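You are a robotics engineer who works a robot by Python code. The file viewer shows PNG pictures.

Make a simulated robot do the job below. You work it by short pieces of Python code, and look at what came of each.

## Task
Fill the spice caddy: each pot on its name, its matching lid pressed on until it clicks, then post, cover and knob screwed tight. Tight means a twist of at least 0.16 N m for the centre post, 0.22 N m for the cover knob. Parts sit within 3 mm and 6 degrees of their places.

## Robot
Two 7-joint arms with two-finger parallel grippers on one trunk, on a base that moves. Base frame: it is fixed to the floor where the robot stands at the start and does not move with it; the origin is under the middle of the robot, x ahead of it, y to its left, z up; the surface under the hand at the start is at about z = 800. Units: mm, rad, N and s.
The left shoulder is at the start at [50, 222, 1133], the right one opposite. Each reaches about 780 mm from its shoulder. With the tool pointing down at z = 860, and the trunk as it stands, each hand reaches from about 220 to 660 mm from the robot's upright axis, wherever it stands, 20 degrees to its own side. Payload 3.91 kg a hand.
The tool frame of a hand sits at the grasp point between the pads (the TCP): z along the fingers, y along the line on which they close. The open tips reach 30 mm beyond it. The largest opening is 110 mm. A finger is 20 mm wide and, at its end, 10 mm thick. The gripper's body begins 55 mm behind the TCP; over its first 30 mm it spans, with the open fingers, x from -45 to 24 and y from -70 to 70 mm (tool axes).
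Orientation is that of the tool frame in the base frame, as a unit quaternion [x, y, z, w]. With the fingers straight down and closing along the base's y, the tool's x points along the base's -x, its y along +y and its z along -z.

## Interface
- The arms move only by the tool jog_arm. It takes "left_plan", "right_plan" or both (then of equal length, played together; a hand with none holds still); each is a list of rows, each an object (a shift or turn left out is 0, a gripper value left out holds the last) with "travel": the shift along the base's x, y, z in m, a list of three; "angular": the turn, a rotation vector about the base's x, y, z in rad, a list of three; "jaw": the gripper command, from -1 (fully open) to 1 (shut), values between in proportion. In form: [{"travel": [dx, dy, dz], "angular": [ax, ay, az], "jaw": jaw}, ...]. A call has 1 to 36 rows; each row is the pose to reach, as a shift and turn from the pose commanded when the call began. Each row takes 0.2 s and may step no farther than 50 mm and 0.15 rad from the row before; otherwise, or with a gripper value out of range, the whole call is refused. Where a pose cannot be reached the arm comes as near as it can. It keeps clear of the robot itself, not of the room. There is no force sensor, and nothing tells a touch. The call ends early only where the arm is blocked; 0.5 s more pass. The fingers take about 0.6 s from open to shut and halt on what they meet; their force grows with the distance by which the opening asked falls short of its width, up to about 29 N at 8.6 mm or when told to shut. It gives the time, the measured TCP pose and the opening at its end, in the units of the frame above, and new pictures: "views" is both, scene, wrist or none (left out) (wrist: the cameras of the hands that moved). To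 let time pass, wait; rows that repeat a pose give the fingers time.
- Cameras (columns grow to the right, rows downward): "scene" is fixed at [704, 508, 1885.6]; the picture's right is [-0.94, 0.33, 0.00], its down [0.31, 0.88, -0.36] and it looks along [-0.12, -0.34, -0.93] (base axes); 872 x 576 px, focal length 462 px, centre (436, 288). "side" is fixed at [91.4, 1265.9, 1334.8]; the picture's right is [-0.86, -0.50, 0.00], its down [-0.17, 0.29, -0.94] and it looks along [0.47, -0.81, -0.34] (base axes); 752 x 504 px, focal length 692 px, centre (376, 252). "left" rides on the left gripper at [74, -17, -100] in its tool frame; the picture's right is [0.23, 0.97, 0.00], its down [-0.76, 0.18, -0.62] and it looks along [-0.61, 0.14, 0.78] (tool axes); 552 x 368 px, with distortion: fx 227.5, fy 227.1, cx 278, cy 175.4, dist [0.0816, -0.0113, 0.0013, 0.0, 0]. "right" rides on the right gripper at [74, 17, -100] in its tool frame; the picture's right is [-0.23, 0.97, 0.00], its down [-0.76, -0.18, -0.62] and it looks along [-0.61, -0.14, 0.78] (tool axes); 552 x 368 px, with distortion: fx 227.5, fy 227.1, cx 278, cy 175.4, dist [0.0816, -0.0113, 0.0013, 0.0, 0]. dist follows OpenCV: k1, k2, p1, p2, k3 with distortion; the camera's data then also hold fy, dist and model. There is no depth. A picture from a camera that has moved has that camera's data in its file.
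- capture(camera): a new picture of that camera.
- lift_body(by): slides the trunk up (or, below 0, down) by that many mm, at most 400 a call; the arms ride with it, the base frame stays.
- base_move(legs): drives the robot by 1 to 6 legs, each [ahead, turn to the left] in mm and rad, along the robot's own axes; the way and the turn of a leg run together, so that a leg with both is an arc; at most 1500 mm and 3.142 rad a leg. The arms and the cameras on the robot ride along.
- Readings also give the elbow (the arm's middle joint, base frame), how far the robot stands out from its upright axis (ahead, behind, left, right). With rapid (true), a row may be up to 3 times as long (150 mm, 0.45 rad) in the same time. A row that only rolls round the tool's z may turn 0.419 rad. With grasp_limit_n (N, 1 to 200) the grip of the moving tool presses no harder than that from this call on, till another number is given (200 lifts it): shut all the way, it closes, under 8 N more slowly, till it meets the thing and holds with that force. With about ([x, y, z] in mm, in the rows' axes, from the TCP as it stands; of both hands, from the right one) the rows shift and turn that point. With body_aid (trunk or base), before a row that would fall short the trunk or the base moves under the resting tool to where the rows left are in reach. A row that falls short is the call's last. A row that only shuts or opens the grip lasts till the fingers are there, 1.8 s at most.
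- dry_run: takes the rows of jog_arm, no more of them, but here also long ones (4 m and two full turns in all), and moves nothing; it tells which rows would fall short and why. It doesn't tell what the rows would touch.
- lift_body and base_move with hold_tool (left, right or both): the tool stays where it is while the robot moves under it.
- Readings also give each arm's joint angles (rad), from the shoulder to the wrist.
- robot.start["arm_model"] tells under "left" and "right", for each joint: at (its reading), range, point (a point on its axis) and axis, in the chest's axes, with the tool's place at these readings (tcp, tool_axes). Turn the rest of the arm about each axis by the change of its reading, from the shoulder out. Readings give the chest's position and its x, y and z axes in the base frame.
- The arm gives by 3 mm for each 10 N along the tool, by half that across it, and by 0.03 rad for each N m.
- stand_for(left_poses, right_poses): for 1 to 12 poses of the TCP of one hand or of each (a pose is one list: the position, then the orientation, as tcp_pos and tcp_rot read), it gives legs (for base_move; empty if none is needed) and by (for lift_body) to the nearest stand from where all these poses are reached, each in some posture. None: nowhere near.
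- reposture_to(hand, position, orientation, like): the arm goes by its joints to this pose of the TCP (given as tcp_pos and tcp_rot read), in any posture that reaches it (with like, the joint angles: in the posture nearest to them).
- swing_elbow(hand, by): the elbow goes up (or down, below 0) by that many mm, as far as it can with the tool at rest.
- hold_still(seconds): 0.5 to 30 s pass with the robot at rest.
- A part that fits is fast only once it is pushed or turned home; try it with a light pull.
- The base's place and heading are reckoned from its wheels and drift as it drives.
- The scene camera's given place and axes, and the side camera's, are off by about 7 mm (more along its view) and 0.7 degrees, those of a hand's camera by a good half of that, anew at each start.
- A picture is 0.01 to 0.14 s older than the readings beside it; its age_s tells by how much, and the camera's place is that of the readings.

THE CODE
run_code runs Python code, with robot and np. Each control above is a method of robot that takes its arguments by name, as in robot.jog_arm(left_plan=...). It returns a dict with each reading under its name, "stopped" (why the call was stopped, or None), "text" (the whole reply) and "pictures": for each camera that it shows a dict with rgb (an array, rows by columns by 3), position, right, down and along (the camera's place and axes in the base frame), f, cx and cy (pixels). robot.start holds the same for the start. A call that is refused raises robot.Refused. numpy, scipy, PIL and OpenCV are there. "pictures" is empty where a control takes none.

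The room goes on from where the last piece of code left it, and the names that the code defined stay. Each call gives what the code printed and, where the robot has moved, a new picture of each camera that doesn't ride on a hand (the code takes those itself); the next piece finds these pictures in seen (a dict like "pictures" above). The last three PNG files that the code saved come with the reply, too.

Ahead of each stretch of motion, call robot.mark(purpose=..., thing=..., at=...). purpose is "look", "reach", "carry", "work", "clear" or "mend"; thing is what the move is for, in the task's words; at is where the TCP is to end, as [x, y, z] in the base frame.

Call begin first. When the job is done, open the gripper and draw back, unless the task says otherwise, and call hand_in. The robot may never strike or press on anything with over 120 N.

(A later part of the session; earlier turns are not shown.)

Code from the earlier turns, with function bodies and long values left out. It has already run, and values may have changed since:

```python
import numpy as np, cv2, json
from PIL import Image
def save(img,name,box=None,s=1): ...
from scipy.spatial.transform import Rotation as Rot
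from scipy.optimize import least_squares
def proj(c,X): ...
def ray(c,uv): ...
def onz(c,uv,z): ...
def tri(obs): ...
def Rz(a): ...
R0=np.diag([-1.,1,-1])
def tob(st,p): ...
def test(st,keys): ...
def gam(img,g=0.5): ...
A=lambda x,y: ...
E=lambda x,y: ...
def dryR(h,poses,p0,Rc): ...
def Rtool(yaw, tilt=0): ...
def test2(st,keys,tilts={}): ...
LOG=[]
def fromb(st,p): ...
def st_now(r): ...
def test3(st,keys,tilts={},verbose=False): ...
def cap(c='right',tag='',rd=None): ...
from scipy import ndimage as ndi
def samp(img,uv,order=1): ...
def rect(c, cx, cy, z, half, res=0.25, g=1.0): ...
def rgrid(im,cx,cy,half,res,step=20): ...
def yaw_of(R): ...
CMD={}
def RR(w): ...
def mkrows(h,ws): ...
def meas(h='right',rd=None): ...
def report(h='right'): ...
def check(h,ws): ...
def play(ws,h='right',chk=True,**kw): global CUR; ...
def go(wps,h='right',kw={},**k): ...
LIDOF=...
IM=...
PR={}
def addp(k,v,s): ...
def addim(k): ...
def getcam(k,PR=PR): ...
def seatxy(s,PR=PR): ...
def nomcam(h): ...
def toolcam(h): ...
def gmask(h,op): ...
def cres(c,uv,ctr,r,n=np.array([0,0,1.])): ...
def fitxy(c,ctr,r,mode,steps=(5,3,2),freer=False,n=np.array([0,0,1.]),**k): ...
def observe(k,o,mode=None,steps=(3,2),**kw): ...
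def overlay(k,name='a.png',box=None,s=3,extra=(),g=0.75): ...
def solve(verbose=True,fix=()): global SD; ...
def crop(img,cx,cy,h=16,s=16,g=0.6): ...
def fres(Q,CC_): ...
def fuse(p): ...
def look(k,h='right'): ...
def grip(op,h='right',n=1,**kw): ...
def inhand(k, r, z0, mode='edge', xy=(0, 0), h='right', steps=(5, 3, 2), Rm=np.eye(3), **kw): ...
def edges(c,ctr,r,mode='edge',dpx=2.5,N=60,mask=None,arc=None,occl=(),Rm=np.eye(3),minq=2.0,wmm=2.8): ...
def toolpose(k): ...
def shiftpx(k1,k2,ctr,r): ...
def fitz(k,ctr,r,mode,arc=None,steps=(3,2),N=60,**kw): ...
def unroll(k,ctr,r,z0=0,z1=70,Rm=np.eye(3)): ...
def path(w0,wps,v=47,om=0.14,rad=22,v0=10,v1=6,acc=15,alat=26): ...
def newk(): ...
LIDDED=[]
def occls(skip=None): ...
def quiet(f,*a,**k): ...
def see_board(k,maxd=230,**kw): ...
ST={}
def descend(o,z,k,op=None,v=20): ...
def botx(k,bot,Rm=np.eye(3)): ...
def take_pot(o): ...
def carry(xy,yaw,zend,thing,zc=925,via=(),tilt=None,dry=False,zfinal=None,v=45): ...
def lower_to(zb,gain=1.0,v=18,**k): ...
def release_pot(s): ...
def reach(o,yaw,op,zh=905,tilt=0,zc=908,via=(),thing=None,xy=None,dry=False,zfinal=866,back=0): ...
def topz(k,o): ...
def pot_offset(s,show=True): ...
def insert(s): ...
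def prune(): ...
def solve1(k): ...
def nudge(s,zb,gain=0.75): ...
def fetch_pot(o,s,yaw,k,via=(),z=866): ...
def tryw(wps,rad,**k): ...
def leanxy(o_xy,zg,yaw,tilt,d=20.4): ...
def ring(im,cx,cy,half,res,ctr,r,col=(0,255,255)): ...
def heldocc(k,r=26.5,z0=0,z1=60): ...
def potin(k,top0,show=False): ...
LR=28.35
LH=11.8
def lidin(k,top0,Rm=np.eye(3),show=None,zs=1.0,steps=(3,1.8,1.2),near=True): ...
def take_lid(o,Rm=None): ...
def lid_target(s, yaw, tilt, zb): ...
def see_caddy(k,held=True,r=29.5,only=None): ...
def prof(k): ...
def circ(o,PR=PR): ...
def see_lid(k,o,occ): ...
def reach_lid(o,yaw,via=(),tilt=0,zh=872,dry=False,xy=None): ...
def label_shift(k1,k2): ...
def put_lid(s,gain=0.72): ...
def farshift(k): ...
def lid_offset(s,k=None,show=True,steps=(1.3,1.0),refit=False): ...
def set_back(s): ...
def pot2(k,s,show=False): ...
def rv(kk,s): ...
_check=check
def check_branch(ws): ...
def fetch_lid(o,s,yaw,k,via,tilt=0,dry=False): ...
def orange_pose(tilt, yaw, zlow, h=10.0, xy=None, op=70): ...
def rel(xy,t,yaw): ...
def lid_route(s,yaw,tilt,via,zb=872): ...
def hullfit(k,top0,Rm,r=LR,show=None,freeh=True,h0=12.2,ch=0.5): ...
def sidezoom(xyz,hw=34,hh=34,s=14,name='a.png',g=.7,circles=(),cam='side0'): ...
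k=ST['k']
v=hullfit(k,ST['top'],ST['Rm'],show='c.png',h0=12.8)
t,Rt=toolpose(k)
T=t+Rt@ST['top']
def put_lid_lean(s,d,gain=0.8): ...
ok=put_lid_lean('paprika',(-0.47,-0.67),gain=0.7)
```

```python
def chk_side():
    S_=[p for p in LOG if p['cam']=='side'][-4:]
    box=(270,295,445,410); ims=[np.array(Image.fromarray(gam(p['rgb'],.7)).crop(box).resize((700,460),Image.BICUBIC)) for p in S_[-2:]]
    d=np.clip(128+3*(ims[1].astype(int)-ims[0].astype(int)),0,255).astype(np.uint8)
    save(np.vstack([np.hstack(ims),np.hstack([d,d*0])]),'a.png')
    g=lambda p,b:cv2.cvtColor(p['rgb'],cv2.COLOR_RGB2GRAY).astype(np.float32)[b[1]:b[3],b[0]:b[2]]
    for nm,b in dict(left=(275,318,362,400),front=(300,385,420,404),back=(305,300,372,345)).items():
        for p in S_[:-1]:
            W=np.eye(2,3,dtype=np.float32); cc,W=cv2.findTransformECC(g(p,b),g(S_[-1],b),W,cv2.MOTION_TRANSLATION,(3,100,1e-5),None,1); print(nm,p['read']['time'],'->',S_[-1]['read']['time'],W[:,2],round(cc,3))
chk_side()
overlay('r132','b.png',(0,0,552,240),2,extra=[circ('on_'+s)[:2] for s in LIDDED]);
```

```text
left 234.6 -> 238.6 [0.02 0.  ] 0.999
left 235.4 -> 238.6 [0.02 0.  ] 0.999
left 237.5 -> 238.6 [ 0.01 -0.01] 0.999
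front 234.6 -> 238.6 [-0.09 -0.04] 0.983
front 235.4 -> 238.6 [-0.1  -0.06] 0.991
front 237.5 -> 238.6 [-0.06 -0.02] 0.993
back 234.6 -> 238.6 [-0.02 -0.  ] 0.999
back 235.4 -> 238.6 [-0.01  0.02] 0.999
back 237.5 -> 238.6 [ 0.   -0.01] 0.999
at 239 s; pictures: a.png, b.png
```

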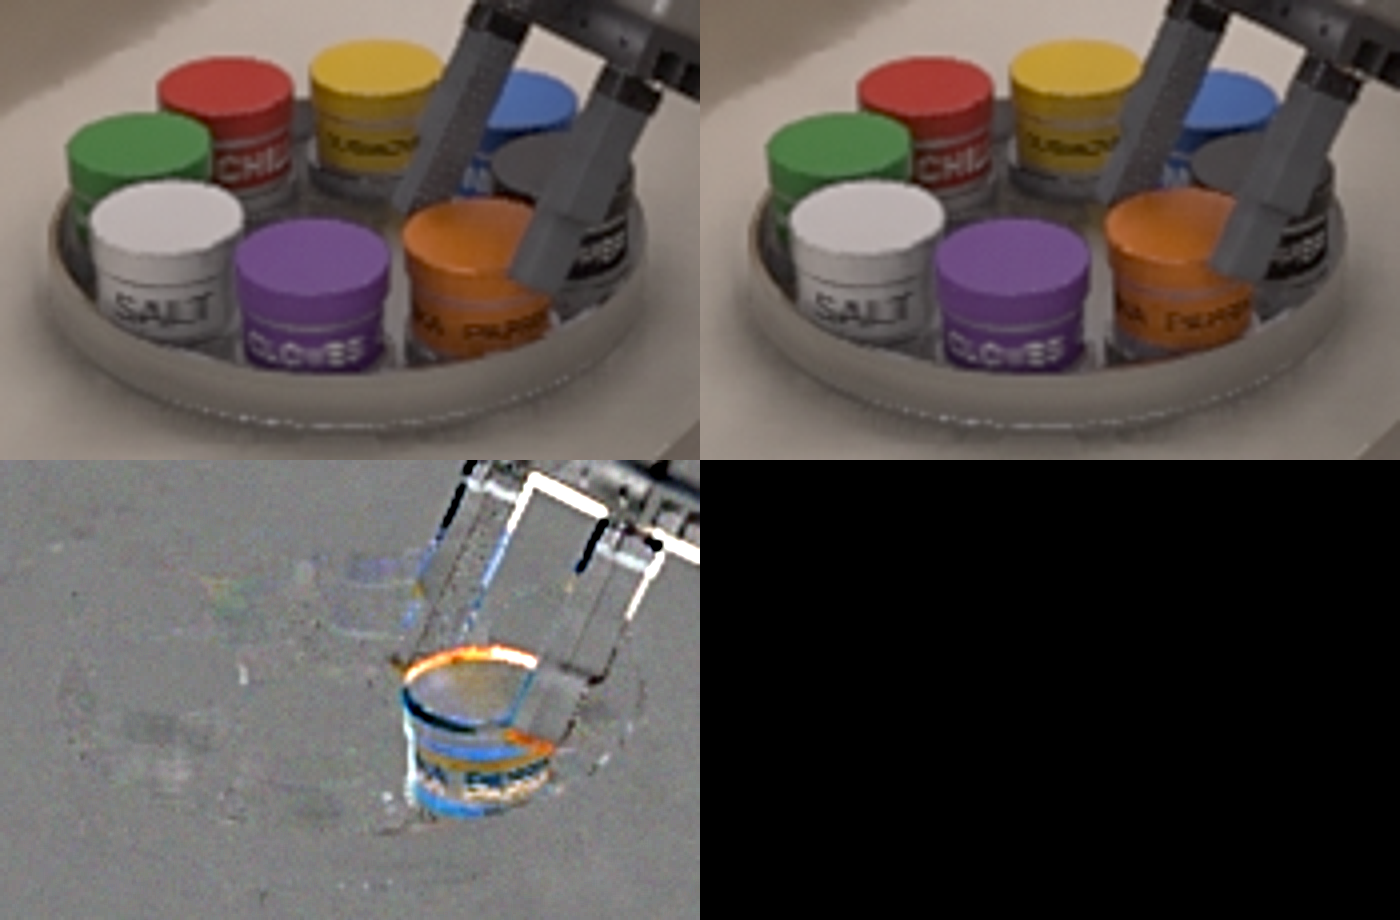

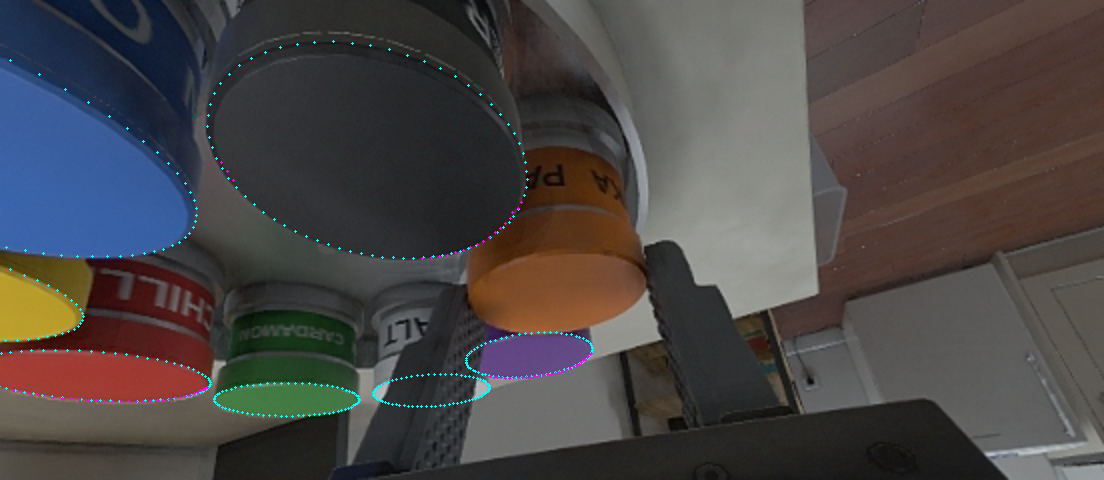

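```python
set_back('paprika')
def views_of(X,maxd=420,margin=25):
    out=[]
    for kk in IM:
        if IM[kk].get('cam')!='right': continue
        try: cc=getcam(kk)
        except Exception: continue
        q=(np.array(X)-cc['position']); 
        if q@cc['along']<20 or np.linalg.norm(q)>maxd: continue
        if q@cc['along']/np.linalg.norm(q)<0.55: continue
        u=proj(cc,X)[0]
        if margin<u[0]<552-margin and margin<u[1]<368-margin and gmask('right',IM[kk]['op'])[int(u[1]),int(u[0])]==0: out.append((kk,int(np.linalg.norm(q)),u.round(0),int(np.degrees(np.arcsin(-q[2]/np.linalg.norm(q))))))
    return out
print('post',views_of([925.2,-190.4,850]))
print('hub',views_of([864,-7,841]))
print('knob',views_of([581,-275,825]))
print({q:PR[q] for q in PR if q.startswith('pt_') or q in('caddy',)})
```

```text
right t 239.7 cmd [527.78 464.25 875.48  69.    32.    68.  ] meas [527.  463.7 875.5] err [-0.78 -0.55  0.02] rot err mrad [-0.09  0.17 -0.52] open 67.8
   q [1.044, 0.679, -1.25, 1.888, 0.74, -1.321, 0.929] elbow [618.0, 113.7, 1015.0] chest [144.4, 117.0, 1133.2] stopped None
r133 tcp [526.64 465.   875.64] dt [-0.71  2.6   0.27] rot err mrad [-2.43  1.31  1.38]
r133 on_chilli d [ 0.61 -0.15] r 28.35 sd 0.13 n 30/30 
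r133 on_cardamom d [2.5  2.92] r 28.35 sd 0.49 n 21/23 DROPPED
r133 on_salt d [2.67 2.37] r 28.35 sd 0.05 n 12/12 DROPPED
r133 on_cloves d [0.97 1.84] r 28.34 sd 0.15 n 33/33 
r133 on_paprika d [0.64 1.67] r 28.28 sd 0.19 n 40/40 
r133 on_pepper d [0.49 0.62] r 28.34 sd 0.26 n 40/40 
r133 on_cumin d [ 1.33 -0.06] r 28.35 sd 0.18 n 16/16 
pose corr [-0.14 -0.43  0.17  0.    0.01 -0.06]
ogeo [853.72] +- [0.23]
on_paprika [530.48 475.39] +- [0.23 0.29]
off seat [0.1  0.11]
post [('r56', 114, array([345.,  91.]), 47), ('r57', 114, array([345.,  91.]), 47)]
hub []
knob [('right0', 408, array([217., 169.]), 50), ('r48', 188, array([350.,  43.]), 72), ('r49', 152, array([369.,  53.]), 68), ('r50', 152, array([370.,  53.]), 68), ('r80', 197, array([ 91., 115.]), 46), ('r81', 180, array([ 61., 134.]), 40), ('r82', 180, array([ 60., 134.]), 40)]
{'caddy': array([607.87, 445.68, -65.91]), 'pt_knob': array([ 581.46, -275.81,  829.83]), 'pt_cover_hub': array([864.01,  -7.32, 841.12]), 'pt_post_tip': array([ 924.31, -187.77,  894.04]), 'pt_post_sh': array([ 924.47, -189.51,  860.87]), 'pt_post_bot': array([ 925.62, -190.69,  810.16]), 'pt_b1': array([560.36, 146.44, 807.64]), 'pt_b2': array([ 537.46, -368.96,  809.31]), 'pt_stud': array([608.61, 444.49, 815.44])}
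at 240 s; pictures: scene, side
```

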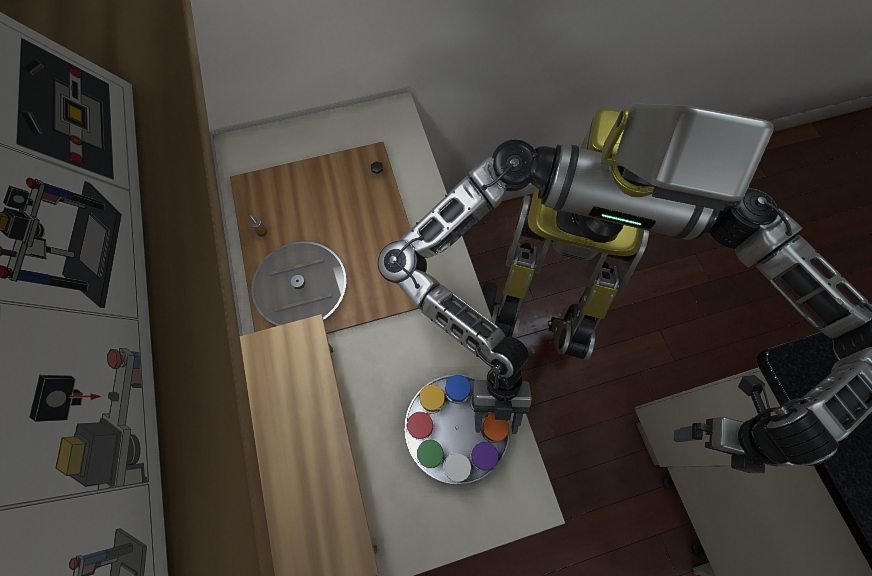

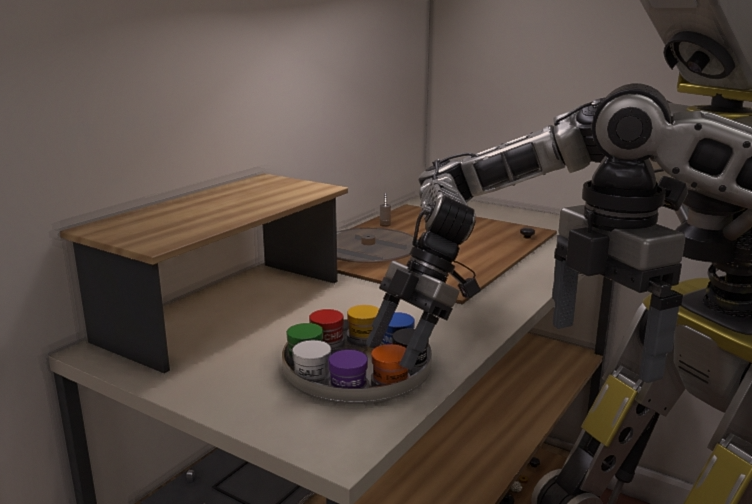

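```python
def zoom(kk,X,hw=60,hh=60,s=5,g=.65,marks=()):
    cc=getcam(kk); u=proj(cc,X)[0].astype(int); box=(u[0]-hw,u[1]-hh,u[0]+hw,u[1]+hh)
    im=np.array(Image.fromarray(gam(cc['rgb'],g)).crop(box).resize((2*hw*s,2*hh*s),Image.BICUBIC))
    for M in marks:
        for q in (proj(cc,M)-box[:2])*s-.5: cv2.circle(im,(int(round(q[0])),int(round(q[1]))),1,(0,255,255),-1)
    cv2.putText(im,kk,(5,18),0,.6,(255,255,0),1); return im
save(np.hstack([zoom('r56',[925,-190,855],70,90,5),zoom('r55',[925,-190,835],70,90,5)]),'a.png')
save(np.vstack([np.hstack([zoom(q,[607.9,445.7,811],15,15,12) for q in ('r92','r101','r110','r119')]),np.hstack([zoom(q,[607.9,445.7,811],15,15,12) for q in ('r128','r93','r102','r111')])]),'b.png')
save(np.vstack([np.hstack([gam(IM[q]['rgb'],.7) for q in('r26','r33')]),np.hstack([gam(IM[q]['rgb'],.7) for q in('r62','r71')])]),'c.png')
```

```text
at 240 s; pictures: a.png, b.png, c.png
```

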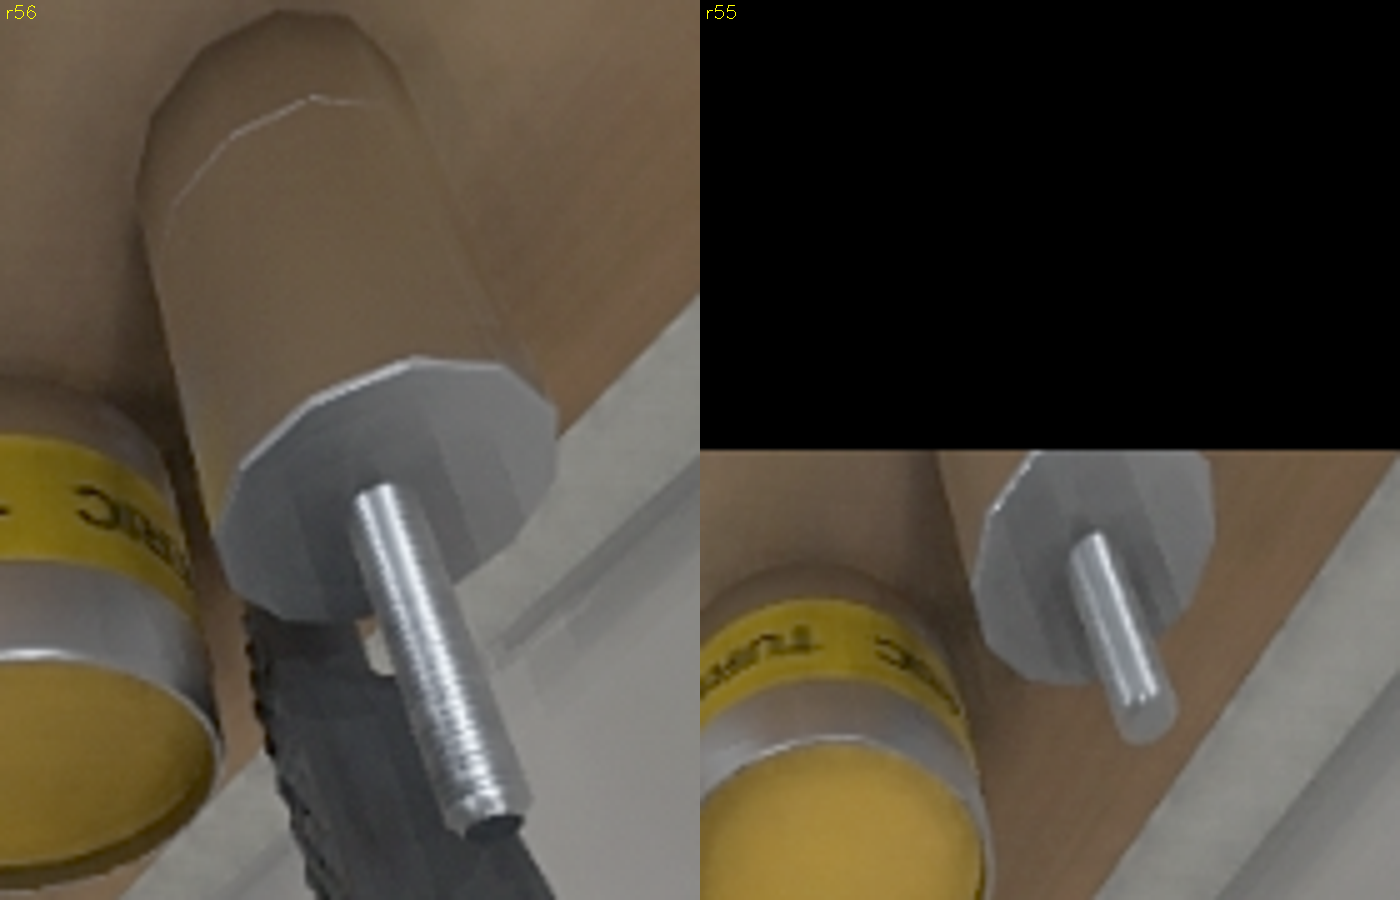

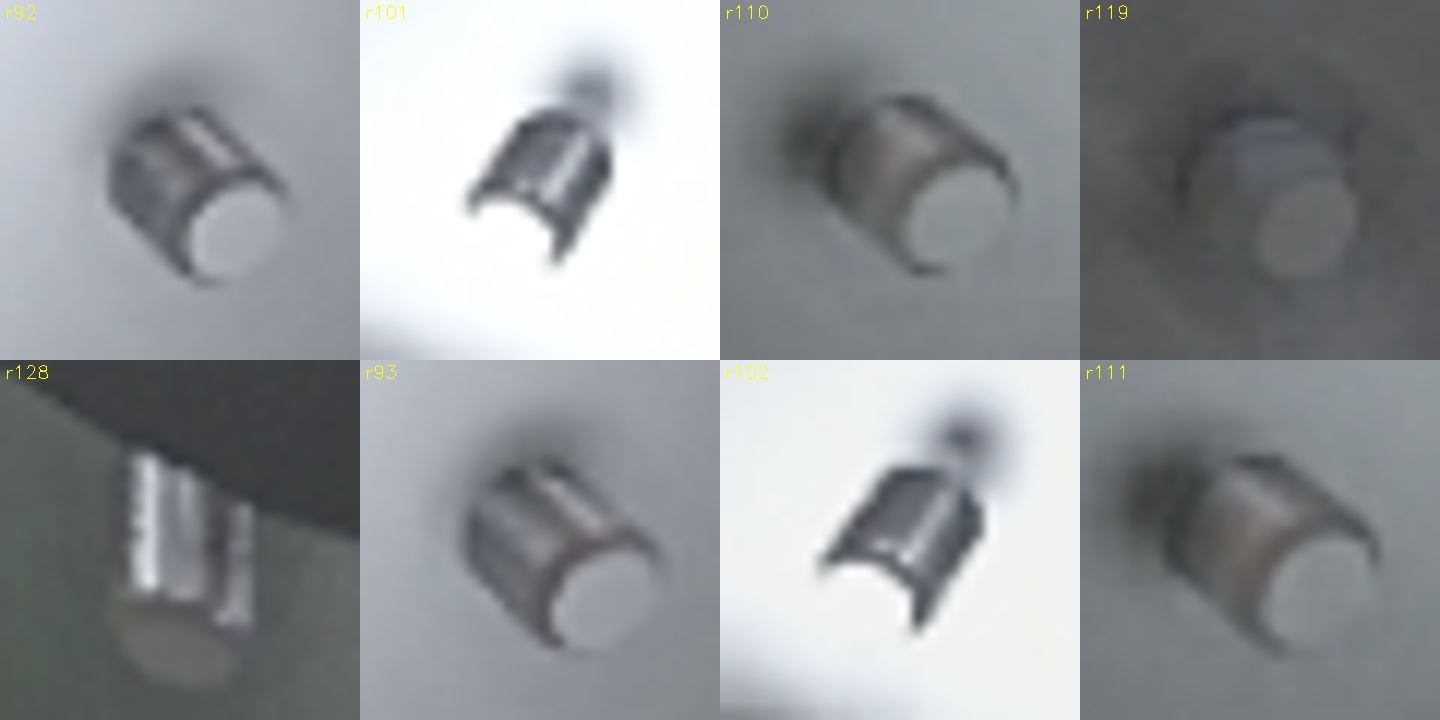

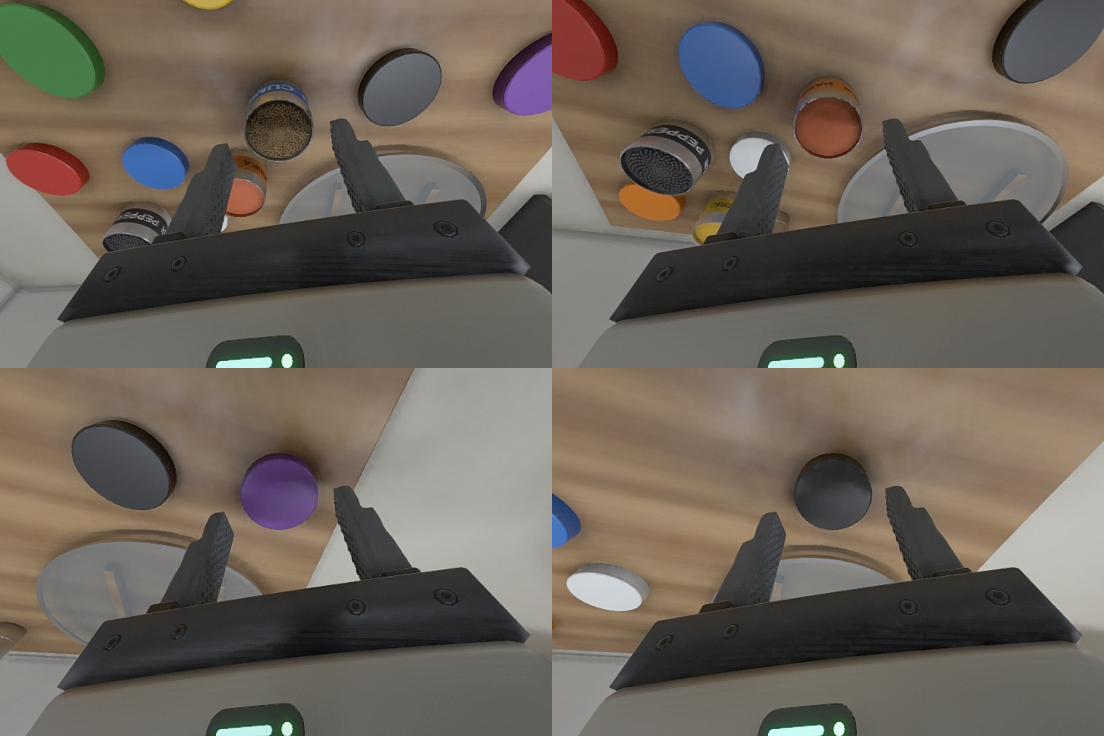

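```python
def unzoom(kk,X,px,hw,hh,s):
    u=proj(getcam(kk),X)[0].astype(int); return (np.array(px,float)+.5)/s+[u[0]-hw,u[1]-hh]
def stud_tri():
    pts={'r92':(236,228),'r101':(153,233),'r110':(242,213),'r119':(225,228),'r128':(180,288),'r93':(243,240),'r102':(148,245),'r111':(238,233)}
    X,e=tri([(getcam(q),unzoom(q,[607.9,445.7,811],p,15,15,12)) for q,p in pts.items()]); print('stud top',X,e); return X
STUD=stud_tri()
def post_fit():
    cc=getcam('r56'); px=[(217,540),(240,465),(310,402),(415,355),(505,365),(555,410),(555,465),(515,535),(305,622),(255,605),(225,575)]
    U=np.array([unzoom('r56',[925,-190,855],p,70,90,5) for p in px]); B=np.array([unzoom('r56',[925,-190,855],p,70,90,5) for p in [(135,190),(150,120),(210,50),(280,10),(345,15),(398,70)]])
    for z in (858,860,862):
        Q=onz(cc,U,z)[:,:2]; s=least_squares(lambda v:np.linalg.norm(Q-v[:2],axis=1)-v[2],[925,-190,14]); print(z,s.x,np.degrees(np.arctan2(*(Q-s.x[:2]).T[::-1])).round(0))
    Q=onz(cc,B,809.7)[:,:2]; s=least_squares(lambda v:np.linalg.norm(Q-v[:2],axis=1)-13.8,[925,-190]); print('bottom',s.x,s.fun,np.degrees(np.arctan2(*(Q-s.x[:2]).T[::-1])).round(0))
    c2=getcam('r55'); 
    for nm,p1,p2 in (('tip',(492,826),(1143-700,722)),):
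        print(nm,tri([(cc,unzoom('r56',[925,-190,855],p1,70,90,5)),(c2,unzoom('r55',[925,-190,835],p2,70,90,5))]))
    print('vertex',tri([(cc,unzoom('r56',[925,-190,855],(240,465),70,90,5)),(c2,unzoom('r55',[925,-190,835],(986-700,517),70,90,5))]))
post_fit()
```

```text
stud top [607.87 445.79 819.18] [array([-0.2,  0.2]), array([-0.3,  0.1]), array([-0.6,  0.5]), array([ 0. , -0.3]), array([0. , 0.6]), array([-0. , -0.2]), array([-0.1, -0.5]), array([-0.2, -0.2])]
858 [ 928.8  -192.56   14.62] [-149.  177.  148.  116.   86.   57.   32.    1.  -84. -108. -130.]
860 [ 927.22 -191.14   14.24] [-149.  177.  148.  116.   86.   57.   32.    1.  -84. -108. -130.]
862 [ 925.64 -189.72   13.86] [-149.  177.  148.  116.   86.   57.   32.    1.  -84. -108. -130.]
bottom [ 925.95 -189.86] [ 0.28  0.18 -0.41  0.09  0.1   0.22] [-153.  179.  146.  116.   89.   54.]
tip (array([ 923.85, -189.28,  894.93]), [array([-2.4,  0.6]), array([ 1.5, -0.7])])
vertex (array([ 911.63, -189.71,  861.53]), [array([-1.5,  0.4]), array([ 1. , -0.4])])
at 240 s; pictures: none, as the robot has not moved
```

```python
POST=np.array([925.8,-189.8]); PT=17; PY=-18
def u2(a): a=np.radians(a); return np.array([np.cos(a),np.sin(a)])
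g=np.r_[POST-14*np.sin(np.radians(PT))*u2(PY),860.5,PY,PT,48]; hv=g.copy(); hv[:2]-=32*u2(PY); hv[2]+=16; hv[5]=54
w=CMD['right']
ws=path(w,[[w[0],w[1],912,*w[3:]],[690,230,910,35,24,60],[760,-70,898,-10,18,56],hv],rad=[14,150,110,20],acc=12,v1=4)
tx=check('right',ws+[g]); print(len(ws),tx)
if tx=='every row is in reach':
    robot.mark(purpose='reach',thing='centre post',at=[float(x) for x in g[:3]])
    play(ws); k=newk(); look(k)
    def postmodel(xy,z0,ph=-3,R=13.85,H=52):
        a=np.radians(ph+30*np.arange(12)); V=np.c_[xy[0]+R*np.cos(a),xy[1]+R*np.sin(a)]
        return [np.c_[V,np.full(12,z0)],np.c_[V,np.full(12,z0+H)],np.array([[*xy,z0+85.2]])]
    save(zoom(k,np.r_[POST,850],70,80,6,marks=postmodel(POST,809.7)),'a.png')
```

```text
22 every row is in reach
right t 244.7 cmd [ 891.47 -178.65  876.5   -18.     17.     54.  ] meas [ 889.8 -177.3  879.2] err [-1.67  1.35  2.7 ] rot err mrad [-0.27 -1.93  1.53] open 54.5
   q [0.986, 1.848, -1.576, 1.082, 1.845, -0.89, 0.513] elbow [572.2, -173.4, 1166.5] chest [144.4, 117.0, 1133.1] stopped None
r134 tcp [ 890.14 -176.88  878.43] dt [ 0.68  0.83 -1.55] rot err mrad [-0.02 -2.    3.22]
at 245 s; pictures: scene, side, a.png
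```

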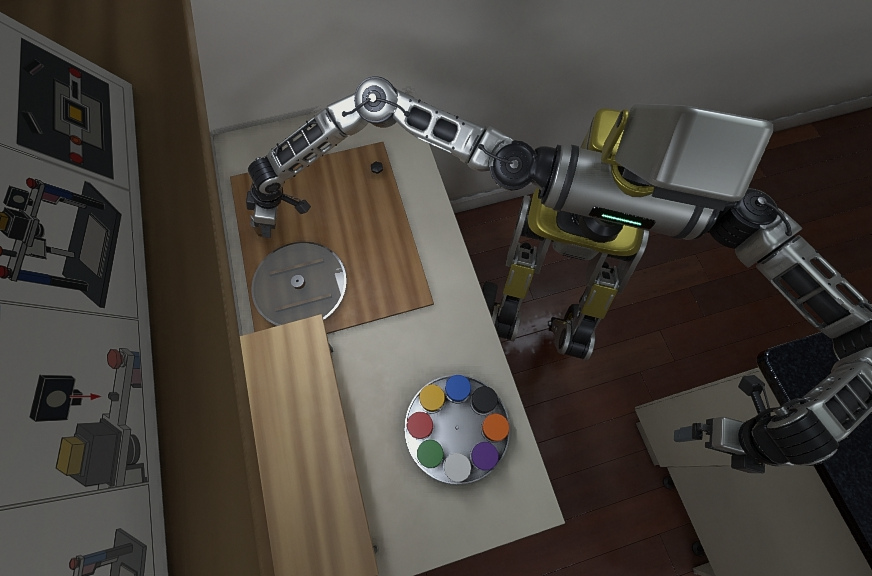

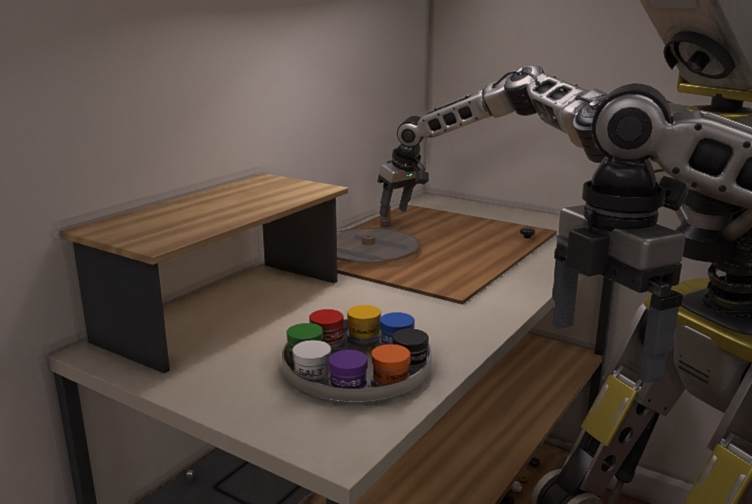

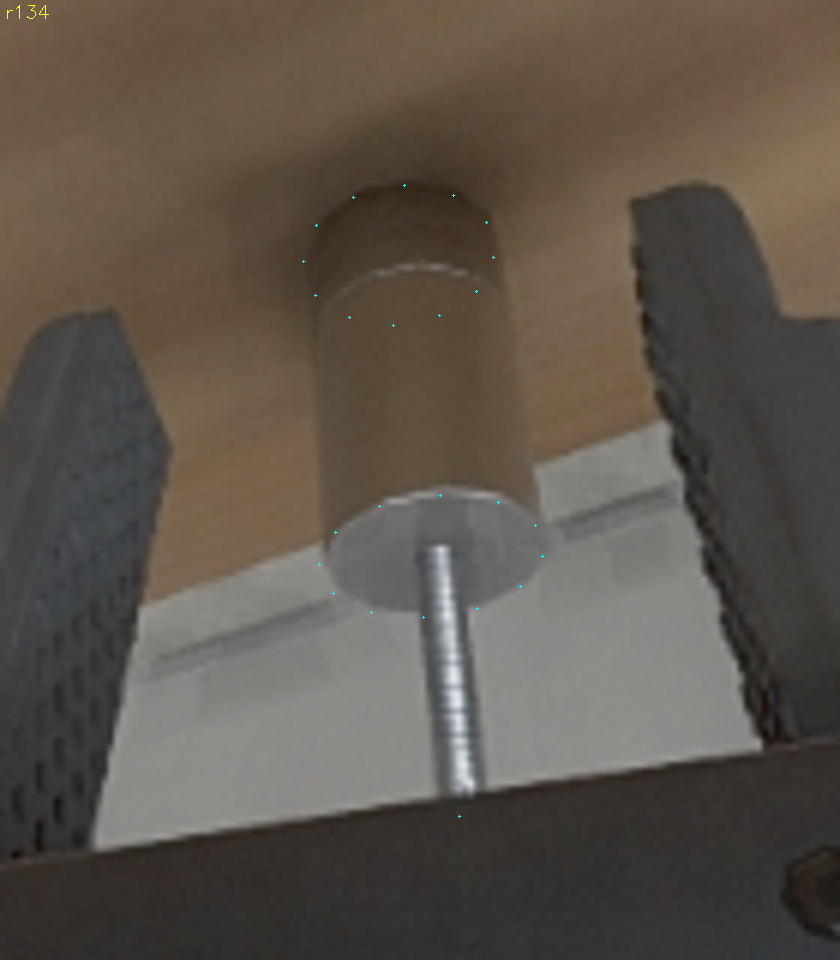

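```python
t,Rt=toolpose(k); err=t-CMD['right'][:3]
POST=POST+0.5*u2(PY+90)-0.3*u2(PY)
g=np.r_[POST-14*np.sin(np.radians(PT))*u2(PY),859.8,PY,PT,44]; g[:2]-=0.4*err[:2]
go([g],v=22,v1=4); k=newk(); look(k); t,Rt=toolpose(k); print(rel(POST,t,PY))
save(zoom(k,np.r_[POST,855],70,90,6,marks=postmodel(POST,809.7,H=51.5)),'a.png')
```

```text
right t 246.2 cmd [ 922.31 -188.67  859.8   -18.     17.     44.  ] meas [ 922.  -188.6  860. ] err [-0.31  0.07  0.2 ] rot err mrad [ 1.68 -2.24  1.82] open 43.9
   q [1.014, 1.676, -1.641, 0.763, 1.99, -0.915, 0.321] elbow [600.2, -142.8, 1139.6] chest [144.4, 117.0, 1133.1] stopped None
r135 tcp [ 922.09 -187.6   860.97] dt [0.17 1.99 1.94] rot err mrad [ 1.52 -1.57  3.72]
[ 3.91 -0.44]
at 246 s; pictures: scene, side, a.png
```

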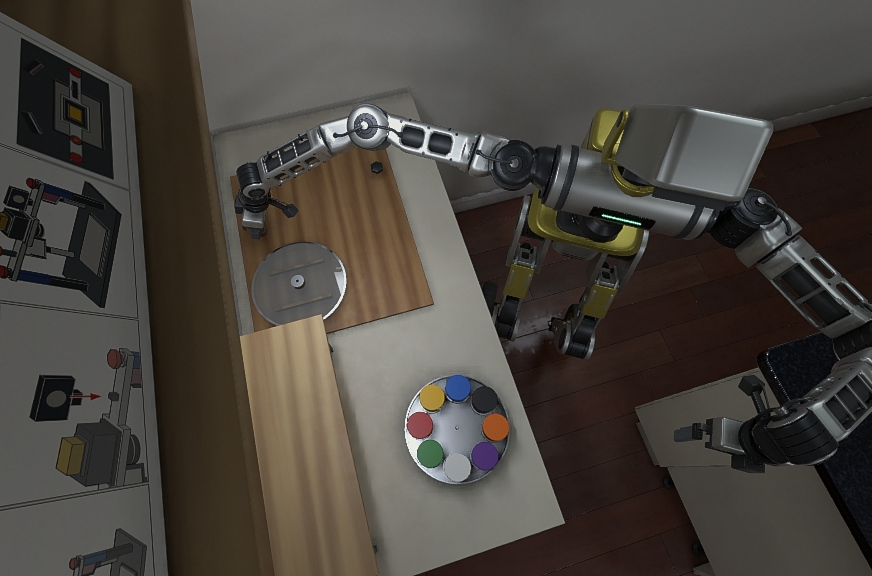

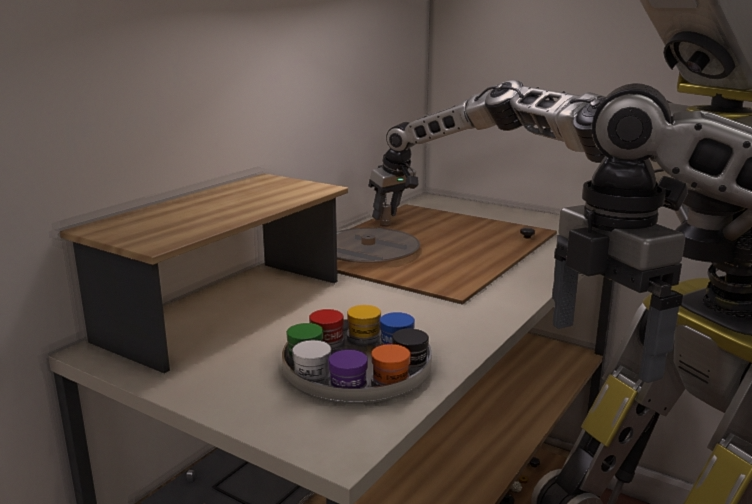

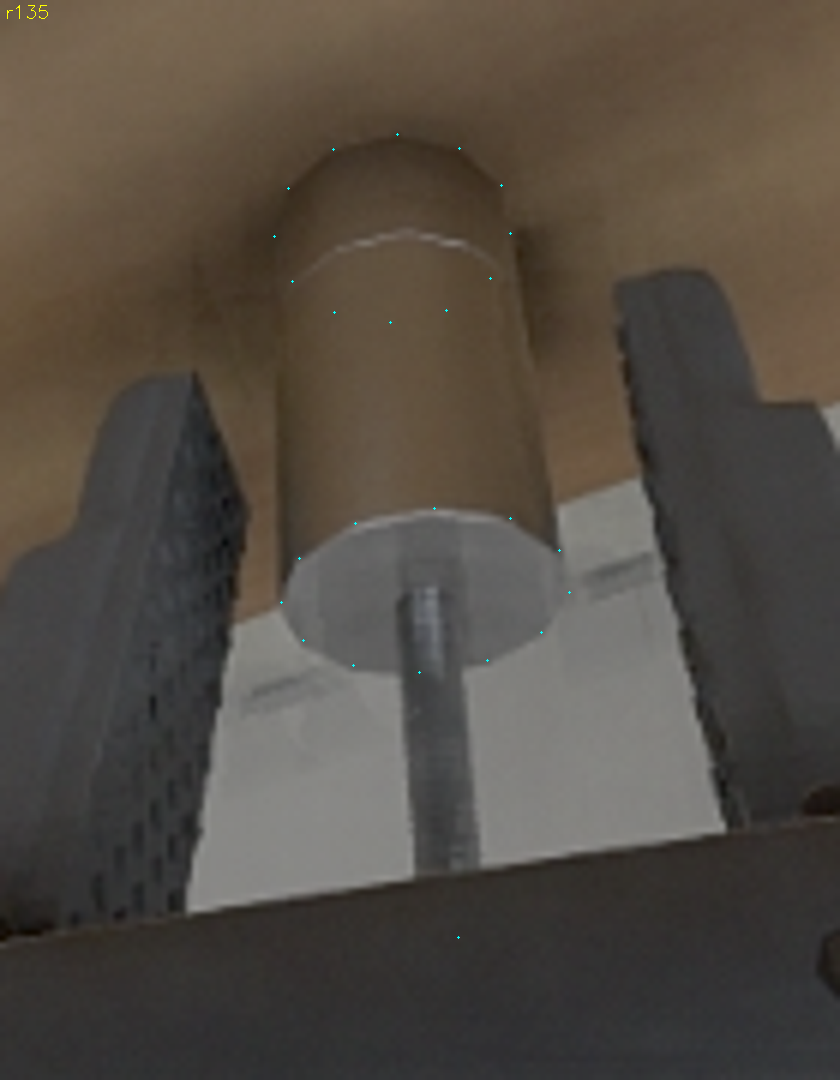

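```python
grip(12); k=newk(); look(k)
def segedges(c,A_,B_,n=5,dpx=2.0,minq=2.0,lo=.15,hi=.85):
    s=np.linspace(lo,hi,n)[:,None]; X=A_+(B_-A_)*s; u=proj(c,X); tg=proj(c,X+(B_-A_)*.01)-u; tg/=np.linalg.norm(tg,axis=1,keepdims=True); nr=np.c_[tg[:,1],-tg[:,0]]
    ss=np.arange(-6,6.01,.1); pf=np.mean([samp(c['rgb'],u[:,None]+nr[:,None]*ss[None,:,None]+tg[:,None]*w_) for w_ in(-1,0,1)],0)
    sc=np.linalg.norm(ndi.gaussian_filter1d(pf,5,axis=1,order=1),axis=2)*10; win=abs(ss)<=dpx; j=sc[:,win].argmax(1); ok=(j>0)&(j<win.sum()-1)&(sc[:,win].max(1)>minq)
    return (u+nr*ss[win][j][:,None])[ok]
def segres(c,A_,B_,U):
    ra,rb=A_-c['position'],B_-c['position']; n=np.cross(ra,rb); n/=np.linalg.norm(n); return ray(c,U)@n*c['f']
PRc=13.85
def post_geo(v,Rm):
    # v: bottom centre (3), lean about model x,y (deg), phase (deg), height; model z points down
    Rr=Rm@Rot.from_rotvec(np.radians([v[3],v[4],0])).as_matrix(); a=np.radians(v[5]+15+30*np.arange(13)); V=np.c_[PRc*np.cos(a),PRc*np.sin(a),0*a]@Rr.T
    return v[:3]+V,v[:3]-Rr[:,2]*v[6]+V,Rr
def post_in(k,v0,Rm,show=None,sH=0.4,sl=0.8,bottom=True):
    c=dict(toolcam('right'),rgb=IM[k]['rgb']); v=np.array(v0,float)
    def segs(v):
        Bv,Tv,Rr=post_geo(v,Rm); S_=[]
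        for i in range(12):
            ang=(v[5]+30+30*i+180)%360-180
            if bottom and -50<ang<80: S_.append((Bv[i],Bv[i+1],4))
            if abs(abs(ang)-90)>10 and not(abs(ang)>165): S_.append((Tv[i],Tv[i+1],4))
        top=v[:3]-Rr[:,2]*v[6]; d=top-c['position']; e=np.cross(d,Rr[:,2]); e/=np.linalg.norm(e)
        for sg in(-1,1): S_.append((top-Rr[:,2]*9+sg*e*2.95,top-Rr[:,2]*25+sg*e*2.95,8))
        return S_
    for dpx in(2.5,1.5,1.2):
        Us=[segedges(c,a_,b_,n,dpx) for a_,b_,n in segs(v)]; ph=v[5]
        def f(x):
            S_=segs(np.r_[x[:5],x[5],x[6]]); 
            if len(S_)!=len(Us): return np.full(sum(map(len,Us))+4,3.)
            return np.concatenate([segres(c,a_,b_,U) for (a_,b_,n),U in zip(S_,Us) if len(U)]+[[(x[3]-v0[3])*.3/sl,(x[4]-v0[4])*.3/sl,(x[5]-v0[5])*.15,(x[6]-v0[6])*.3/sH]])
        s=least_squares(f,v,loss='soft_l1',f_scale=.4); v=s.x
    e=s.fun[:-4]; print(k,'post in hand',v,'sd %.2f n %d'%(e.std(),len(e)),'ahead %.2f down %.2f'%(-v[:3]@Rm[:,0],v[:3]@Rm[:,2]))
    if show:
        box=(220,60,340,240); im=np.array(Image.fromarray(gam(c['rgb'],.6)).crop(box).resize((720,1080),Image.BICUBIC)); Bv,Tv,_=post_geo(v,Rm)
        for u in (proj(c,np.vstack([Bv,Tv]))-box[:2])*6-.5: cv2.circle(im,(int(round(u[0])),int(round(u[1]))),2,(0,255,255),-1)
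        for u in (np.vstack(Us)-box[:2])*6-.5: cv2.circle(im,(int(round(u[0])),int(round(u[1]))),1,(255,0,255),-1)
        save(im,show)
    return v
t,Rt=toolpose(k); RmP=Rt.T@Rz(np.radians(PY))@R0; b0=Rt.T@(np.r_[POST,809.7]-t); print('expected',b0); b0[1]=0
vP=post_in(k,np.r_[b0,0,0,0,51.6],RmP,'a.png')
```

```text
right t 246.8 cmd [ 922.31 -188.67  859.8   -18.     17.     12.  ] meas [ 921.9 -188.7  860. ] err [-0.41 -0.03  0.2 ] rot err mrad [ 1.68 -2.24  1.82] open 26.9
   q [1.014, 1.676, -1.641, 0.763, 1.99, -0.915, 0.321] elbow [600.2, -142.8, 1139.6] chest [144.4, 117.0, 1133.1] stopped None
r136 tcp [ 921.98 -187.71  860.97] dt [0.16 1.98 1.94] rot err mrad [ 1.49 -1.54  3.62]
expected [11.24 -0.42 50.18]
r136 post in hand [11.31 -0.02 50.    0.12 -0.91 -0.35 52.21] sd 0.24 n 66 ahead 3.85 down 51.12
at 247 s; pictures: scene, side, a.png
```

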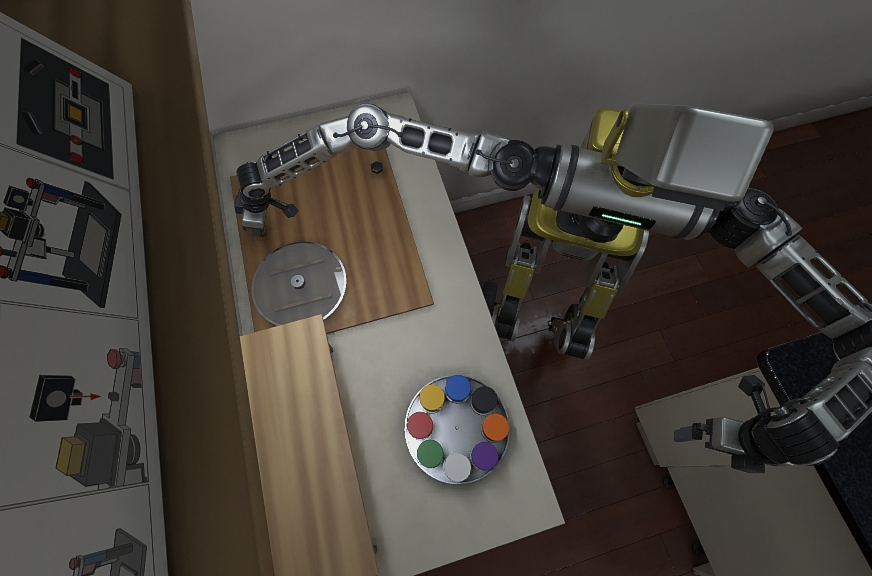

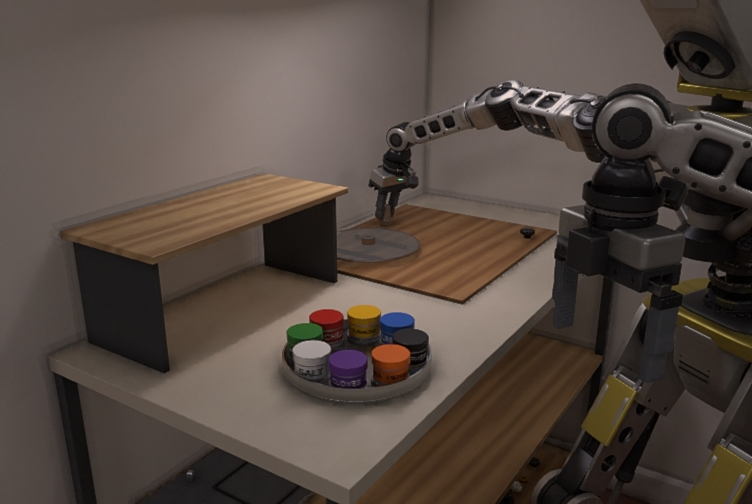

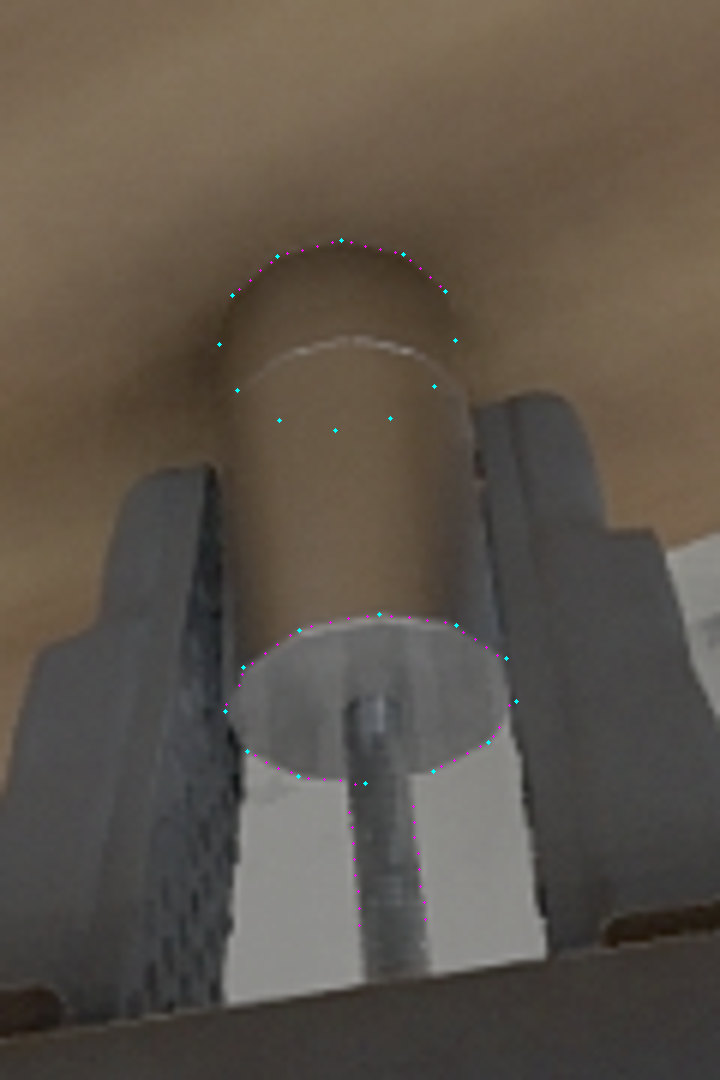

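```python
PB=np.array([11.3,0.0,50.05])
def post_pose(yaw,zb,xy=None,op=12,tilt=PT):
    w=np.r_[0,0,0,yaw,tilt,op]; w[:3]=np.r_[STUD[:2] if xy is None else xy,zb]-RR(w)@PB; return w
def post_route(y0,zb=846):
    w=CMD['right']; we=post_pose(y0,zb,STUD[:2]+[.7,-.5]); V=[np.array([775,-70,912.]),np.array([680,210,923.]),np.r_[we[:2],923]]
    L=[w[:2]]+[q[:2] for q in V]; f=np.cumsum([np.linalg.norm(L[i+1]-L[i]) for i in range(len(L)-1)]); f/=f[-1]
    wps=[[w[0]-6,w[1]+2,890,*w[3:]]]+[[*q,w[3]+(y0-w[3])*g_,PT,12] for q,g_ in zip(V,f)]+[we]
    return path(w,wps,rad=[16,130,130,14,10],acc=13,v1=4,v=45,om=0.146)
def shelf_gap(ws):
    best=1e9
    for w in ws:
        for pt,r in (((77,17,-100),35),((0,70,-70),25),((0,-70,-70),25),((0,0,-190),55)):
            X=w[:3]+RR(w)@pt; d=np.linalg.norm([max(0,807-X[0]),max(0,164-X[1]),max(0,X[2]-1003)])-r; best=min(best,d)
    return best
for y0 in (150,180,210,235):
    ws=post_route(y0); sub=ws[::2]+[ws[-1]]
    turn=[post_pose(y,810) for y in np.arange(y0,-81,-20)]
    print(y0,len(ws),'shelf gap %.0f'%shelf_gap(ws),len(sub)+len(turn),_check('right',(sub+turn)[:36]))
```

```text
150 26 shelf gap 25 26 every row is in reach
180 29 shelf gap 18 30 right hand would fall short: row 13, 14, 15, 16, 17, 18 (row 13: joint 3, 7 at its end (1 is at the shoulder); short by 16.0 mm and 1.763 rad; another posture of the arm reaches the last pose; with body_aid the robot looks for a place from which the rows are in reach)
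210 32 shelf gap 12 32 right hand would fall short: row 13, 14, 15, 16, 17, 18, 19, 20, 21 (row 13: joint 3, 7 at its end (1 is at the shoulder); short by 16.0 mm and 1.763 rad; another posture of the arm reaches the last pose; with body_aid the robot looks for a place from which the rows are in reach)
235 35 shelf gap 9 35 right hand would fall short: row 13, 14, 15, 16, 17, 18, 19, 20, 21, 22, 23, 24 (row 13: joint 6, 7 at its end (1 is at the shoulder); short by 16.0 mm and 1.833 rad; another posture of the arm reaches the last pose; with body_aid the robot looks for a place from which the rows are in reach)
at 247 s; pictures: scene, side
```

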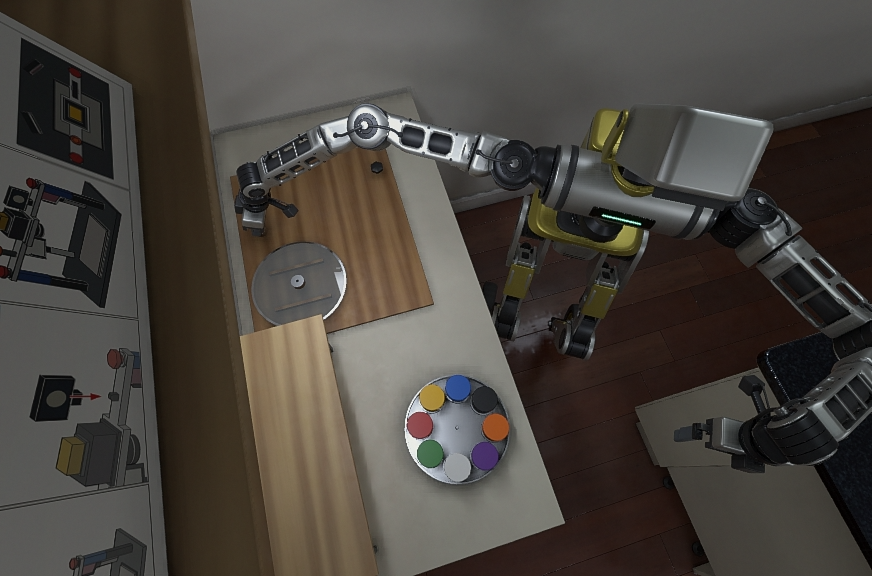

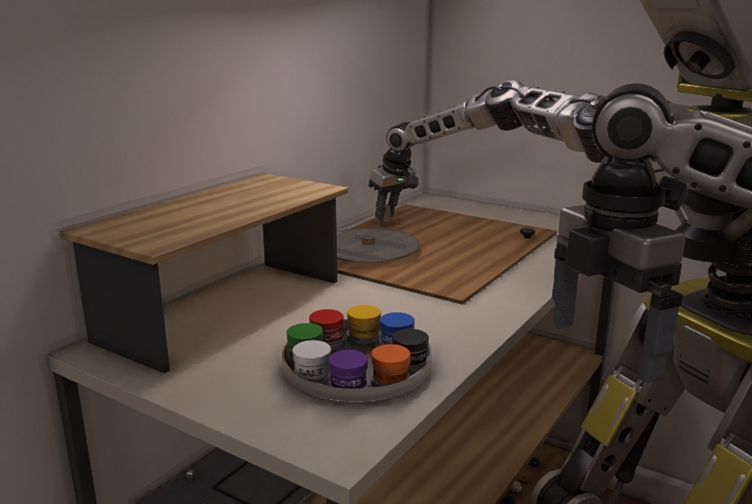

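```python
def mkrows(h,ws):
    w0=CMD[h]; Rc=RR(w0); out=[]; prev=np.zeros(3)
    for w in ws:
        r=Rot.from_matrix(RR(w)@Rc.T).as_rotvec(); a=np.linalg.norm(r)
        if a>1e-6: r=min([r/a*(a+2*np.pi*n) for n in(-2,-1,0,1)],key=lambda q:np.linalg.norm(q-prev))
        prev=r; out.append({'travel':[float(x) for x in (w[:3]-w0[:3])/1000],'angular':[float(x) for x in r],'jaw':float(np.clip(1-w[5]/55,-1,1))})
    return out
def post_route(y0,zb=846):
    w=CMD['right']; we=post_pose(y0,zb,STUD[:2]+[.7,-.5]); V=[np.array([750,-90,912.]),np.array([635,170,923.]),np.r_[we[:2],923]]
    L=[w[:2]]+[q[:2] for q in V]; f=np.cumsum([np.linalg.norm(L[i+1]-L[i]) for i in range(len(L)-1)]); f/=f[-1]
    wps=[[w[0]-6,w[1]+2,890,*w[3:]]]+[[*q,w[3]+(y0-w[3])*g_,PT,12] for q,g_ in zip(V,f)]+[we]
    return path(w,wps,rad=[16,130,130,14,10],acc=13,v1=4,v=45,om=0.146)
for y0 in (150,180,210,230,245):
    ws=post_route(y0); sub=ws[::2]+[ws[-1]]
    turn=[post_pose(y,810) for y in np.arange(y0,-86,-20)]
    print(y0,len(ws),'shelf gap %.0f'%shelf_gap(ws),len(sub)+len(turn),_check('right',(sub+turn)[:36]))
```

```text
150 26 shelf gap 71 26 every row is in reach
180 29 shelf gap 57 30 every row is in reach
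210 33 shelf gap 50 33 every row is in reach
230 35 shelf gap 45 35 every row is in reach
245 37 shelf gap 42 37 every row is in reach
at 247 s; pictures: scene, side
```

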